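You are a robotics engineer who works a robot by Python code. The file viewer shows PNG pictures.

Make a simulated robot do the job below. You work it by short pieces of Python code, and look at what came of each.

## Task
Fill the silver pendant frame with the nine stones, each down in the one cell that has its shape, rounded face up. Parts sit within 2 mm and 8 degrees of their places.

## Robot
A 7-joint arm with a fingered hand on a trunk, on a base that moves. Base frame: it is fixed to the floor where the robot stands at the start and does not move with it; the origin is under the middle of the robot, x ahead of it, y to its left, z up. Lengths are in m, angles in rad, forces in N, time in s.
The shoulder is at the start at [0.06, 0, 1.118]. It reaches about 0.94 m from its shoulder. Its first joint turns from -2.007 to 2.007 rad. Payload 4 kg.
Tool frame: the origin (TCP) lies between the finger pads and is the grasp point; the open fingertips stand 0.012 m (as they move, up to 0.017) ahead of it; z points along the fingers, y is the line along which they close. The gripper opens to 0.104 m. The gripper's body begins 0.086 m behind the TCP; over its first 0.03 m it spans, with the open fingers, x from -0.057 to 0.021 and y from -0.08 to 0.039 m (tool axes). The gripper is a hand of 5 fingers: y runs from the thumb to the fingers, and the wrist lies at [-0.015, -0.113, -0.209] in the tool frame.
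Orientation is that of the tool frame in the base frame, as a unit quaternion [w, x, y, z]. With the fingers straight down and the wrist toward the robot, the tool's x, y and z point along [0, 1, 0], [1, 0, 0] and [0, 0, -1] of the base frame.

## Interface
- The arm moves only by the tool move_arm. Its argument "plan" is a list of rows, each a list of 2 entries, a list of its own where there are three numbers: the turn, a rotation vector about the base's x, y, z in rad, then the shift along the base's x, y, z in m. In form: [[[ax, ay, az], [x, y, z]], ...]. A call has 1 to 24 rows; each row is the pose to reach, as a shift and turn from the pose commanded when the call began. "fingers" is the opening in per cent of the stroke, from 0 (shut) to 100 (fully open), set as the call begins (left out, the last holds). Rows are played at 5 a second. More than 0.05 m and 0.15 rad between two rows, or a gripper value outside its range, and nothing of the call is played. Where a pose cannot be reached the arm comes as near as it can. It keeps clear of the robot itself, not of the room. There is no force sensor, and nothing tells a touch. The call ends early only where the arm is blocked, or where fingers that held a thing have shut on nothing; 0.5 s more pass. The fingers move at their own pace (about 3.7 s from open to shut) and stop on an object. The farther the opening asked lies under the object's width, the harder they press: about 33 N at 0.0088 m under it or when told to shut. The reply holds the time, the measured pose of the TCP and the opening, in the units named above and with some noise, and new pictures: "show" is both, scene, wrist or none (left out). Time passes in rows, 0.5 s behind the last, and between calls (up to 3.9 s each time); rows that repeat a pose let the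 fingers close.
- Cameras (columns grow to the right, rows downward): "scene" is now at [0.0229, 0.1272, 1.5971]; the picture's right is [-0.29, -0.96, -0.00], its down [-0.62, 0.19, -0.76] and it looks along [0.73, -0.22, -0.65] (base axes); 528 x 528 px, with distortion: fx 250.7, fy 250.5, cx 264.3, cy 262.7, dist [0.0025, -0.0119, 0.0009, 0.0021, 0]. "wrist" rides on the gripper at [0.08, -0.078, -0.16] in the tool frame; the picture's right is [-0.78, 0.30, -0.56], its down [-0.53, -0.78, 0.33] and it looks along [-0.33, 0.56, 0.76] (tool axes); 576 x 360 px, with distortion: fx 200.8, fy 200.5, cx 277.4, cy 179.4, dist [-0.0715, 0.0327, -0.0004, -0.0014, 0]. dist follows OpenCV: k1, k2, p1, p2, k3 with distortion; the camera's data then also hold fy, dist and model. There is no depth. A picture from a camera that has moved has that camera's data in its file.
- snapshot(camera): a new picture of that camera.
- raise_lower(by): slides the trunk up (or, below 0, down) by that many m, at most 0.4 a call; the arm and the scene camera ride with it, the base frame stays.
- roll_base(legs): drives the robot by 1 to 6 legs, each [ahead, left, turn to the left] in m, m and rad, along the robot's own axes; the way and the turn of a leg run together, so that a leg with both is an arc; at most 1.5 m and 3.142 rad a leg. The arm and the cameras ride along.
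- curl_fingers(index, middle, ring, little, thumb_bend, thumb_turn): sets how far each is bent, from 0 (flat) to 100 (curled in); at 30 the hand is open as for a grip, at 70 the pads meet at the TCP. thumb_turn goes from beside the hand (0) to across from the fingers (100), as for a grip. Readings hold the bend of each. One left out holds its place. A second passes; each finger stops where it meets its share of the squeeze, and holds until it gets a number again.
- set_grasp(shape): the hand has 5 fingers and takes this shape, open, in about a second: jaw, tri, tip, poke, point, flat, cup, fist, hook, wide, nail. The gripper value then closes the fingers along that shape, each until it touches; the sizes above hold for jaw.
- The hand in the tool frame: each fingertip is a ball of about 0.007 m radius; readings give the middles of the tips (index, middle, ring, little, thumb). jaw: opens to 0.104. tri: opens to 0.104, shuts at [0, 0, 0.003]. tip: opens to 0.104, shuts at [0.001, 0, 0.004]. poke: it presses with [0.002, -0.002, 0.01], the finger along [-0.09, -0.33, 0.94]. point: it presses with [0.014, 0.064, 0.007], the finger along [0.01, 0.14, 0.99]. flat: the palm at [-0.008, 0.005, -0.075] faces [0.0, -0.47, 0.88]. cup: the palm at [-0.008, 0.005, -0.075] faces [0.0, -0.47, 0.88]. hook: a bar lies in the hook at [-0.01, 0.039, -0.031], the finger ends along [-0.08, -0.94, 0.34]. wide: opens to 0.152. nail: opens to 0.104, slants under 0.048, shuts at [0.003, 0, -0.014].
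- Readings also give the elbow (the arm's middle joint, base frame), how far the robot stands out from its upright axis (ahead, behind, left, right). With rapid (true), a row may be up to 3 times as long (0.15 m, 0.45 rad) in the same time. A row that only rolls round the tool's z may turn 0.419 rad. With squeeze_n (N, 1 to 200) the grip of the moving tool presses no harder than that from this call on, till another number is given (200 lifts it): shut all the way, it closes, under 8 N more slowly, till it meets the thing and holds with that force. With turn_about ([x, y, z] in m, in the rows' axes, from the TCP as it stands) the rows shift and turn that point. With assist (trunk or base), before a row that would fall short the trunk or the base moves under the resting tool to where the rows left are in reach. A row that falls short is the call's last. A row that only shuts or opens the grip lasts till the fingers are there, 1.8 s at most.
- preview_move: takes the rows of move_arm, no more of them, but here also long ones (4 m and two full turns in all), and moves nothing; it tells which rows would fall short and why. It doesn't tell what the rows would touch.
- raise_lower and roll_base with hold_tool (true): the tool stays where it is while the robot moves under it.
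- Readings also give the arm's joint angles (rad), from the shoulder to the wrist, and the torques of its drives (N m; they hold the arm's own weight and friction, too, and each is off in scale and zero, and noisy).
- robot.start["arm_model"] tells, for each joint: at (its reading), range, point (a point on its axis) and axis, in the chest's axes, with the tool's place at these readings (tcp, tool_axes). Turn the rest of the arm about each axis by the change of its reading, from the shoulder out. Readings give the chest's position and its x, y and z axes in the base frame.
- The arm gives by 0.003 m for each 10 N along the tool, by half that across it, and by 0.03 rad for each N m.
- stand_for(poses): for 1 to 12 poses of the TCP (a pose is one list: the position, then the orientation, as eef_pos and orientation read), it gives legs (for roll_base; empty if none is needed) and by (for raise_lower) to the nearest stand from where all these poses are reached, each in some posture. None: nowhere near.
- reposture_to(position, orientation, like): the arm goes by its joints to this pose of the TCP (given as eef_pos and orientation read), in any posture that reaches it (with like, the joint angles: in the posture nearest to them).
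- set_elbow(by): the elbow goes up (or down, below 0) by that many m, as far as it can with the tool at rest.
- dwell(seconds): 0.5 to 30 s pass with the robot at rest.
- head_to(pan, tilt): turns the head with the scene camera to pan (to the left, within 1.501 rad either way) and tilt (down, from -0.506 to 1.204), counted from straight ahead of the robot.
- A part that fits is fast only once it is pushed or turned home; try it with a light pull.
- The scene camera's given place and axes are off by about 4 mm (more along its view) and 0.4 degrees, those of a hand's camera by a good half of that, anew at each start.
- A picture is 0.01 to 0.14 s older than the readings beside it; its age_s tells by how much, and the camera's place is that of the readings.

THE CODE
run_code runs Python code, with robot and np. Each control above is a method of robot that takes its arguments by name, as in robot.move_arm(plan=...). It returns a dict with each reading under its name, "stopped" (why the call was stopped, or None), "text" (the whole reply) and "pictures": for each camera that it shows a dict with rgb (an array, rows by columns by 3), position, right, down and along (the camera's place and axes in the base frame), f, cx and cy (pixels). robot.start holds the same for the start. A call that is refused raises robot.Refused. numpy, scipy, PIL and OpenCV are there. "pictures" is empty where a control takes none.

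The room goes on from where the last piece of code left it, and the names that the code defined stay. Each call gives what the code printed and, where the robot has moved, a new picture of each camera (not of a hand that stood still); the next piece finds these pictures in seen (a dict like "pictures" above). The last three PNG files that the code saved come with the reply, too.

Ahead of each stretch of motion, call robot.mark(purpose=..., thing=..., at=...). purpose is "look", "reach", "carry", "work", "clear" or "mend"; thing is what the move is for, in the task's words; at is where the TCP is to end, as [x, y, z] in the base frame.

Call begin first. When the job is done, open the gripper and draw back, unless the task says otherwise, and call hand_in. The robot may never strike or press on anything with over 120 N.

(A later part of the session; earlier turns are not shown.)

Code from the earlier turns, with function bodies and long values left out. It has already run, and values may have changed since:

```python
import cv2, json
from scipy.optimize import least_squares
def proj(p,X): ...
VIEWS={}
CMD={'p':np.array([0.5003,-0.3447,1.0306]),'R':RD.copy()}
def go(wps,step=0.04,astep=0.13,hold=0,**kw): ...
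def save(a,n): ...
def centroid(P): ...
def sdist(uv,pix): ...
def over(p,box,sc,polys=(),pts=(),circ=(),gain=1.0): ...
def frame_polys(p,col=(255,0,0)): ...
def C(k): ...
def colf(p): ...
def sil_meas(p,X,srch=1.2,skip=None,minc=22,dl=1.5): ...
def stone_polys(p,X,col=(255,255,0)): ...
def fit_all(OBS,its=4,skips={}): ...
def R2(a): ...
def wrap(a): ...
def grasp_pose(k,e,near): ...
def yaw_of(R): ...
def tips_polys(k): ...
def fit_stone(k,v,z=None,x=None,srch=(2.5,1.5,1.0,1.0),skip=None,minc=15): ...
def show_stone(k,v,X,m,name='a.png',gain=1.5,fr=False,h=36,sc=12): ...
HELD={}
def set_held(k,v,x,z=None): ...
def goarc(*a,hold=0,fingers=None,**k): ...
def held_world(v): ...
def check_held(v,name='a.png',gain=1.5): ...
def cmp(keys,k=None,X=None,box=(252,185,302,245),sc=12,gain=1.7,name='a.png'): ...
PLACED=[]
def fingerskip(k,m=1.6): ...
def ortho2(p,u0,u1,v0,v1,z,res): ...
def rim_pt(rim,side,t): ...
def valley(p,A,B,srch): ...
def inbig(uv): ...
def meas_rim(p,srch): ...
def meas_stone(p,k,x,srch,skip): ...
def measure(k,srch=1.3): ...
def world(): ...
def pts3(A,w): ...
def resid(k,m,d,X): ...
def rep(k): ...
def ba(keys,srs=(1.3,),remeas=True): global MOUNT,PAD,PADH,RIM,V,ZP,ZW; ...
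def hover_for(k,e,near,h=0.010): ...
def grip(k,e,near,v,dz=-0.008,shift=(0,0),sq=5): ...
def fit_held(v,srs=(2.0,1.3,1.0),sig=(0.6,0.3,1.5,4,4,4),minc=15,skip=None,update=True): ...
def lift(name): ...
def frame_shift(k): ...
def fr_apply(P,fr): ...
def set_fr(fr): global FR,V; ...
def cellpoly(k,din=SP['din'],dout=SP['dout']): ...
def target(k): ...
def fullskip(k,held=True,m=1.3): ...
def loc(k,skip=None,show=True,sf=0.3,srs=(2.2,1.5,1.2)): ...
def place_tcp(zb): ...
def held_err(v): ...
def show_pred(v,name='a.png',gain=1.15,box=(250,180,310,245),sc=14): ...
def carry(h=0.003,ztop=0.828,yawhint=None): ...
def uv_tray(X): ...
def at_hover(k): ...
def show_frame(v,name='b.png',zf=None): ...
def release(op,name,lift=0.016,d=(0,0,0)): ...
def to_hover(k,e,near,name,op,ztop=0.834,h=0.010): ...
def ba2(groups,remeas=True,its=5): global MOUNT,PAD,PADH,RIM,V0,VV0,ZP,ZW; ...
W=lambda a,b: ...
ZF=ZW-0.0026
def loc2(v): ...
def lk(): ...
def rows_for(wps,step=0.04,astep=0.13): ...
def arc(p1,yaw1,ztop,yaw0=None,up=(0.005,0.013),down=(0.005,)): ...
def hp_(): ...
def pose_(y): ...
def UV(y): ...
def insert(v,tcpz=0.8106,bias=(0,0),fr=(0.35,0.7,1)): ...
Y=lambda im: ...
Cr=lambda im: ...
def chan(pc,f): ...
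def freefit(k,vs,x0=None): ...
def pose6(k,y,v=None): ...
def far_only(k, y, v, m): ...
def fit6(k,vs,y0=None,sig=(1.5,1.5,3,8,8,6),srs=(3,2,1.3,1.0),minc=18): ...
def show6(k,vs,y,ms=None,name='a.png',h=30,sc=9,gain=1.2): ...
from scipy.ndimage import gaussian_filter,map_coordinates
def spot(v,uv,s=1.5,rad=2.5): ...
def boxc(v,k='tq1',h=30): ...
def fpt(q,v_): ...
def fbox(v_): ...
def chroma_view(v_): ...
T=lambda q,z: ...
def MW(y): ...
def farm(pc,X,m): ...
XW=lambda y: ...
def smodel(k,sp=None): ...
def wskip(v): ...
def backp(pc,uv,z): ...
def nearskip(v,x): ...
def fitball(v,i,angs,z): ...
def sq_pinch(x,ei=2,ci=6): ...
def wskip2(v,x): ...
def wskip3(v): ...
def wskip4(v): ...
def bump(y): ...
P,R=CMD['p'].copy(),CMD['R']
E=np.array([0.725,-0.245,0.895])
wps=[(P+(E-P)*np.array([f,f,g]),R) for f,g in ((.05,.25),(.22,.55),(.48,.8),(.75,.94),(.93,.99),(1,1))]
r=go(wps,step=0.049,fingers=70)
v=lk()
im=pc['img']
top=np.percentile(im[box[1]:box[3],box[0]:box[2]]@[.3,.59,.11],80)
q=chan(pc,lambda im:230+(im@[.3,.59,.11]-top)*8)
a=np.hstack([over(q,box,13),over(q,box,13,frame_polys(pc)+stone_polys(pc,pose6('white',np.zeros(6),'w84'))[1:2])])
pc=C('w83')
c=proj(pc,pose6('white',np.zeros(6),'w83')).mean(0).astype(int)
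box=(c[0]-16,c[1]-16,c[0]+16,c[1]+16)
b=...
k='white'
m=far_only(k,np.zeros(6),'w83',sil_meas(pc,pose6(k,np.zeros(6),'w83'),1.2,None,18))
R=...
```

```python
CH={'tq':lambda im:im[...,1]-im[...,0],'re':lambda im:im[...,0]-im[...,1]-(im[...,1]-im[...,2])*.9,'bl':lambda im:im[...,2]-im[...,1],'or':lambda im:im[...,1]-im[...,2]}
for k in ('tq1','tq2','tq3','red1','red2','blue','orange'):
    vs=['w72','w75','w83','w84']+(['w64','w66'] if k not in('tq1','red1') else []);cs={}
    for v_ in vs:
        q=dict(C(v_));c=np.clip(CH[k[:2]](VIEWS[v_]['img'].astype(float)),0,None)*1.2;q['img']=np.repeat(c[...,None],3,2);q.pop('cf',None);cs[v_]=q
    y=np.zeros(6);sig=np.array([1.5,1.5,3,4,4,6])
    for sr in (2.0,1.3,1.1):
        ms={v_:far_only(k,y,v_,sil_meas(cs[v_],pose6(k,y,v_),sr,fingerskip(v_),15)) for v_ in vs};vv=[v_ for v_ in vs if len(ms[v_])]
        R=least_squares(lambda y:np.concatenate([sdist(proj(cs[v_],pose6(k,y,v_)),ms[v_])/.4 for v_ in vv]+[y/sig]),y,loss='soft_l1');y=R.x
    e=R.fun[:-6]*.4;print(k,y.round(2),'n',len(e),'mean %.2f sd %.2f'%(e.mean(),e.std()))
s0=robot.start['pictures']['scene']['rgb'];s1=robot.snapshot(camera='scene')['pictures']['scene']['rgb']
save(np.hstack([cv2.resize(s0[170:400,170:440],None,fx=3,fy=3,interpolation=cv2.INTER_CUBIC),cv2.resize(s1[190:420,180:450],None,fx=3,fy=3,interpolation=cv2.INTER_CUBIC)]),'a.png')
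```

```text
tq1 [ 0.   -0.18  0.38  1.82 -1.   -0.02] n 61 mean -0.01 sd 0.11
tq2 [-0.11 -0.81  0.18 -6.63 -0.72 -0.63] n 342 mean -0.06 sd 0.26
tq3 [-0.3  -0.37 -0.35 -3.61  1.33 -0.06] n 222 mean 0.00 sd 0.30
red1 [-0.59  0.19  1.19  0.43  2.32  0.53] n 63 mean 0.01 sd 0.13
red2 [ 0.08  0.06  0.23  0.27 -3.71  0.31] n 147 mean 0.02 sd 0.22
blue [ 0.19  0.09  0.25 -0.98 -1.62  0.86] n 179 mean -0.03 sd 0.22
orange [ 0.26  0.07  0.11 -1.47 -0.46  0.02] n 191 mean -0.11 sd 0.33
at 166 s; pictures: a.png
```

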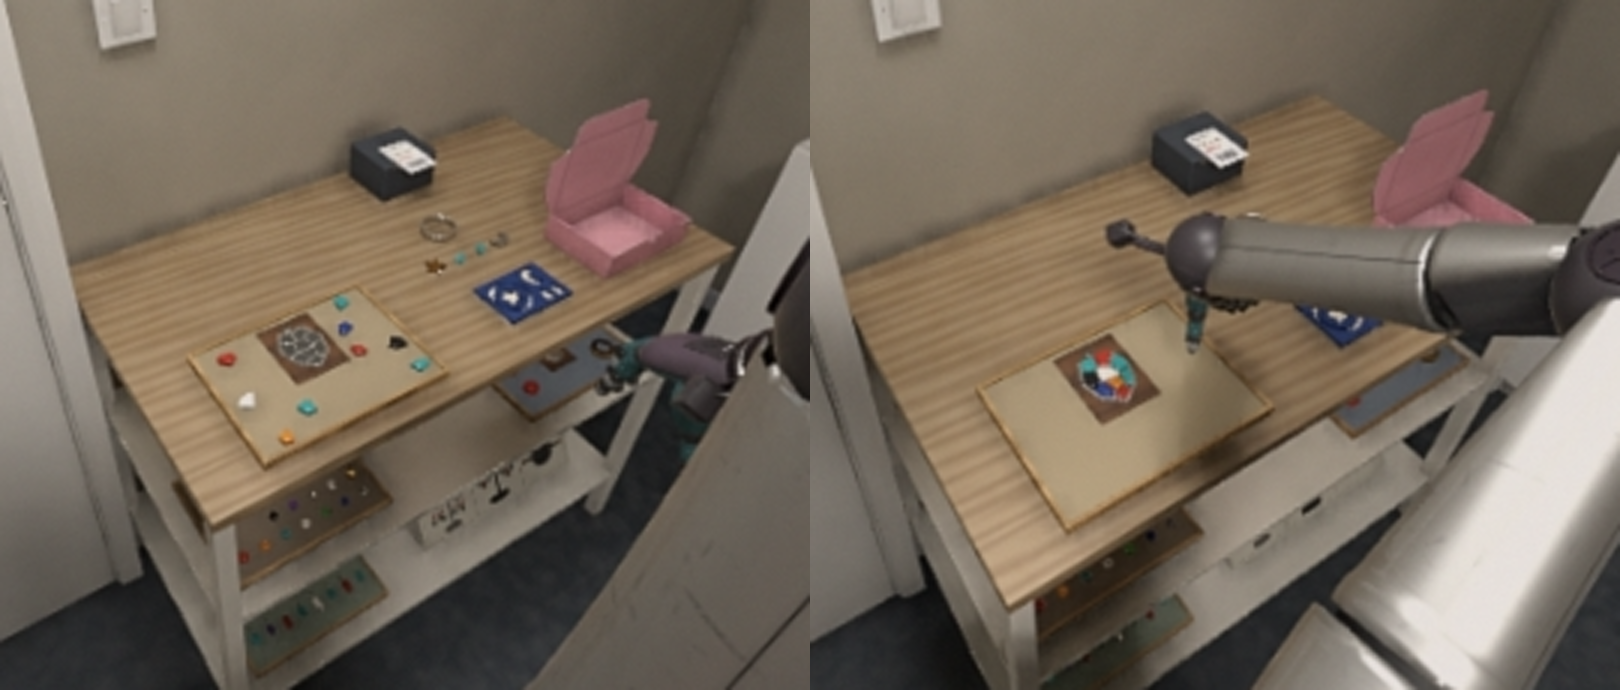

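```python
def rect(v_,z,cen,half=0.024,N=384):
    g=np.linspace(half,-half,N);Xg,Yg=np.meshgrid(g,g,indexing='ij');P=fr_apply(np.c_[Xg.ravel()+cen[0],Yg.ravel()+cen[1]],VIEWS[v_]['fr']);uv=proj(C(v_),np.c_[P,np.full(len(P),z)])
    return np.stack([map_coordinates(VIEWS[v_]['img'][...,i].astype(float),[uv[:,1],uv[:,0]],order=3).reshape(N,N) for i in range(3)],-1)
cen=centroid(cellpoly('C'));ims=[]
for v_ in ('w64','w66','w72','w75','w83','w84','w50','w52'):
    a=rect(v_,ZF+0.0083,cen);m_=np.median(a[170:215,170:215,1]);a=np.clip((a[...,1]/m_-1)*520+140,0,255).astype(np.uint8);a=cv2.cvtColor(a,cv2.COLOR_GRAY2RGB)
    for t in range(32,384,40):
        for u in range(32,384,40): cv2.circle(a,(t,u),1,(255,0,0),-1)
    cv2.putText(a,v_,(5,18),0,.6,(255,255,0),2);ims.append(a)
save(np.vstack([np.hstack(ims[:4]),np.hstack(ims[4:])]),'a.png')
```

```text
at 166 s; pictures: a.png
```

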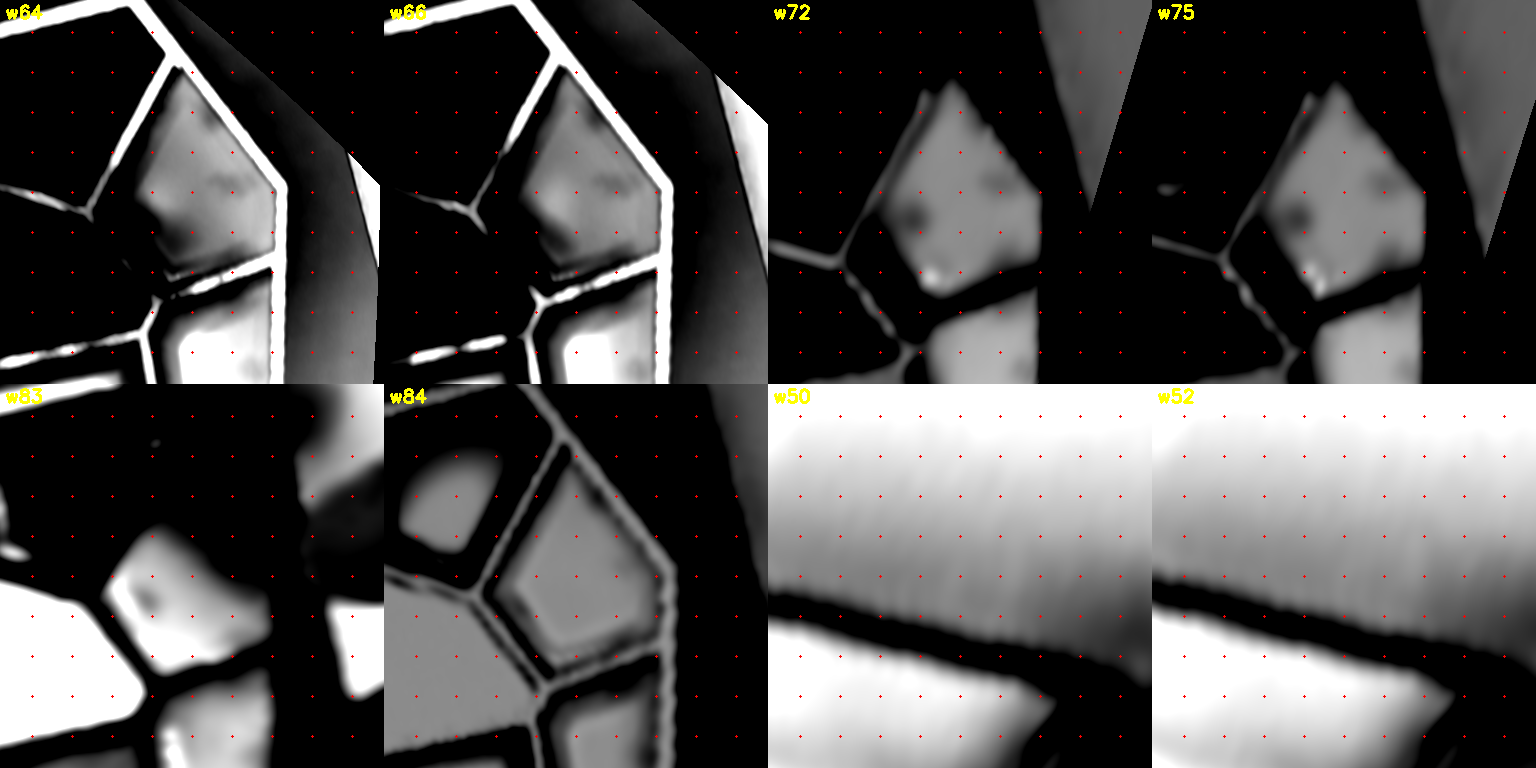

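```python
rows_=[]
for ck,ch in (('B',0),('A',1)):
    cen=centroid(cellpoly(ck));ims=[]
    for v_ in ('w72','w75','w83','w84'):
        a=rect(v_,ZF+0.0083,cen);m_=np.median(a[170:215,170:215,ch]);a=np.clip((a[...,ch]/m_-1)*600+150,0,255).astype(np.uint8);a=cv2.cvtColor(a,cv2.COLOR_GRAY2RGB)
        for t in range(32,384,40):
            for u in range(32,384,40): cv2.circle(a,(t,u),1,(255,0,0),-1)
        cv2.putText(a,ck+' '+v_,(5,18),0,.6,(255,255,0),2);ims.append(a)
    rows_.append(np.hstack(ims))
save(np.vstack(rows_),'a.png')
```

```text
at 166 s; pictures: a.png
```

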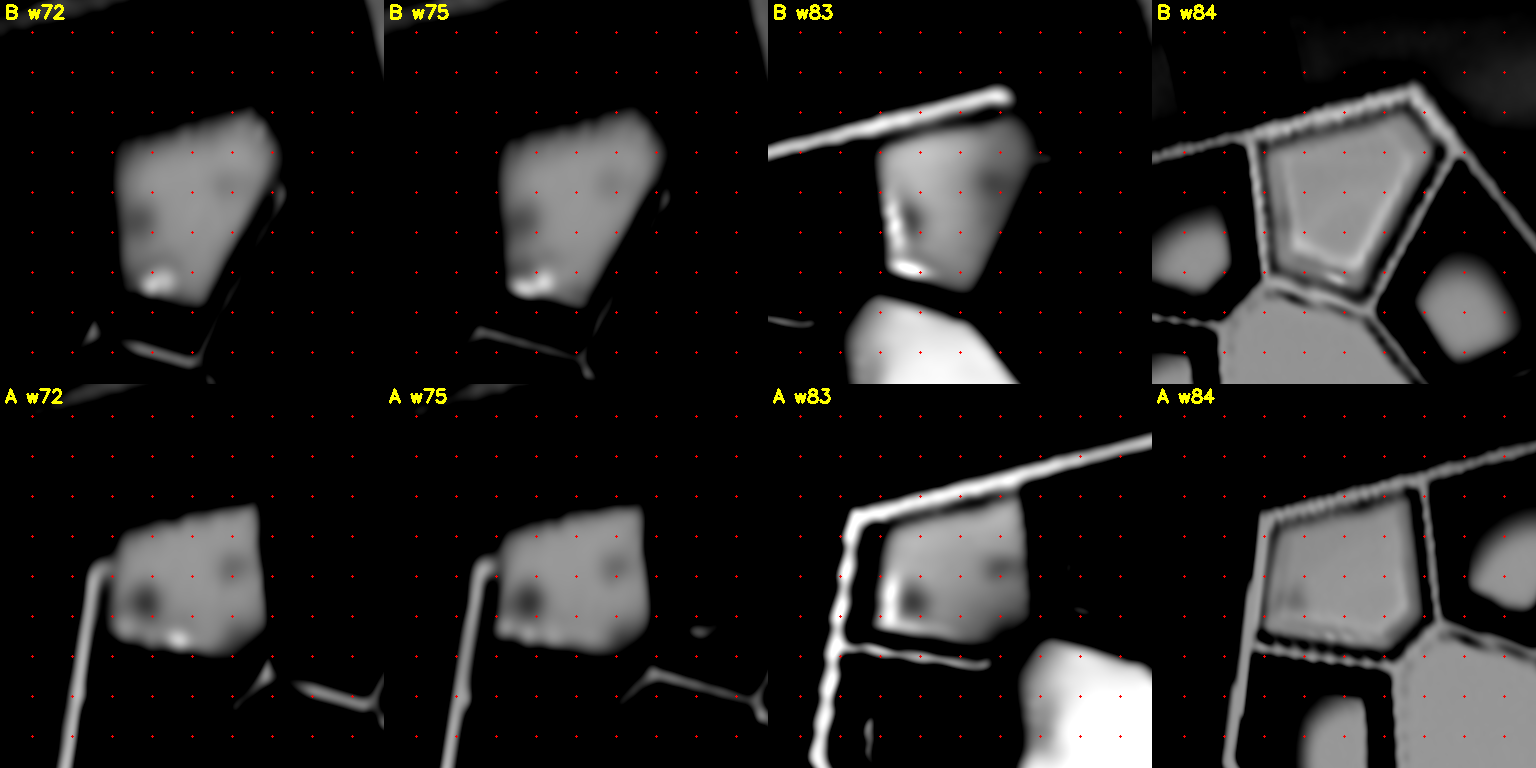

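Request:
hand_in()

```text
Handed in.
```

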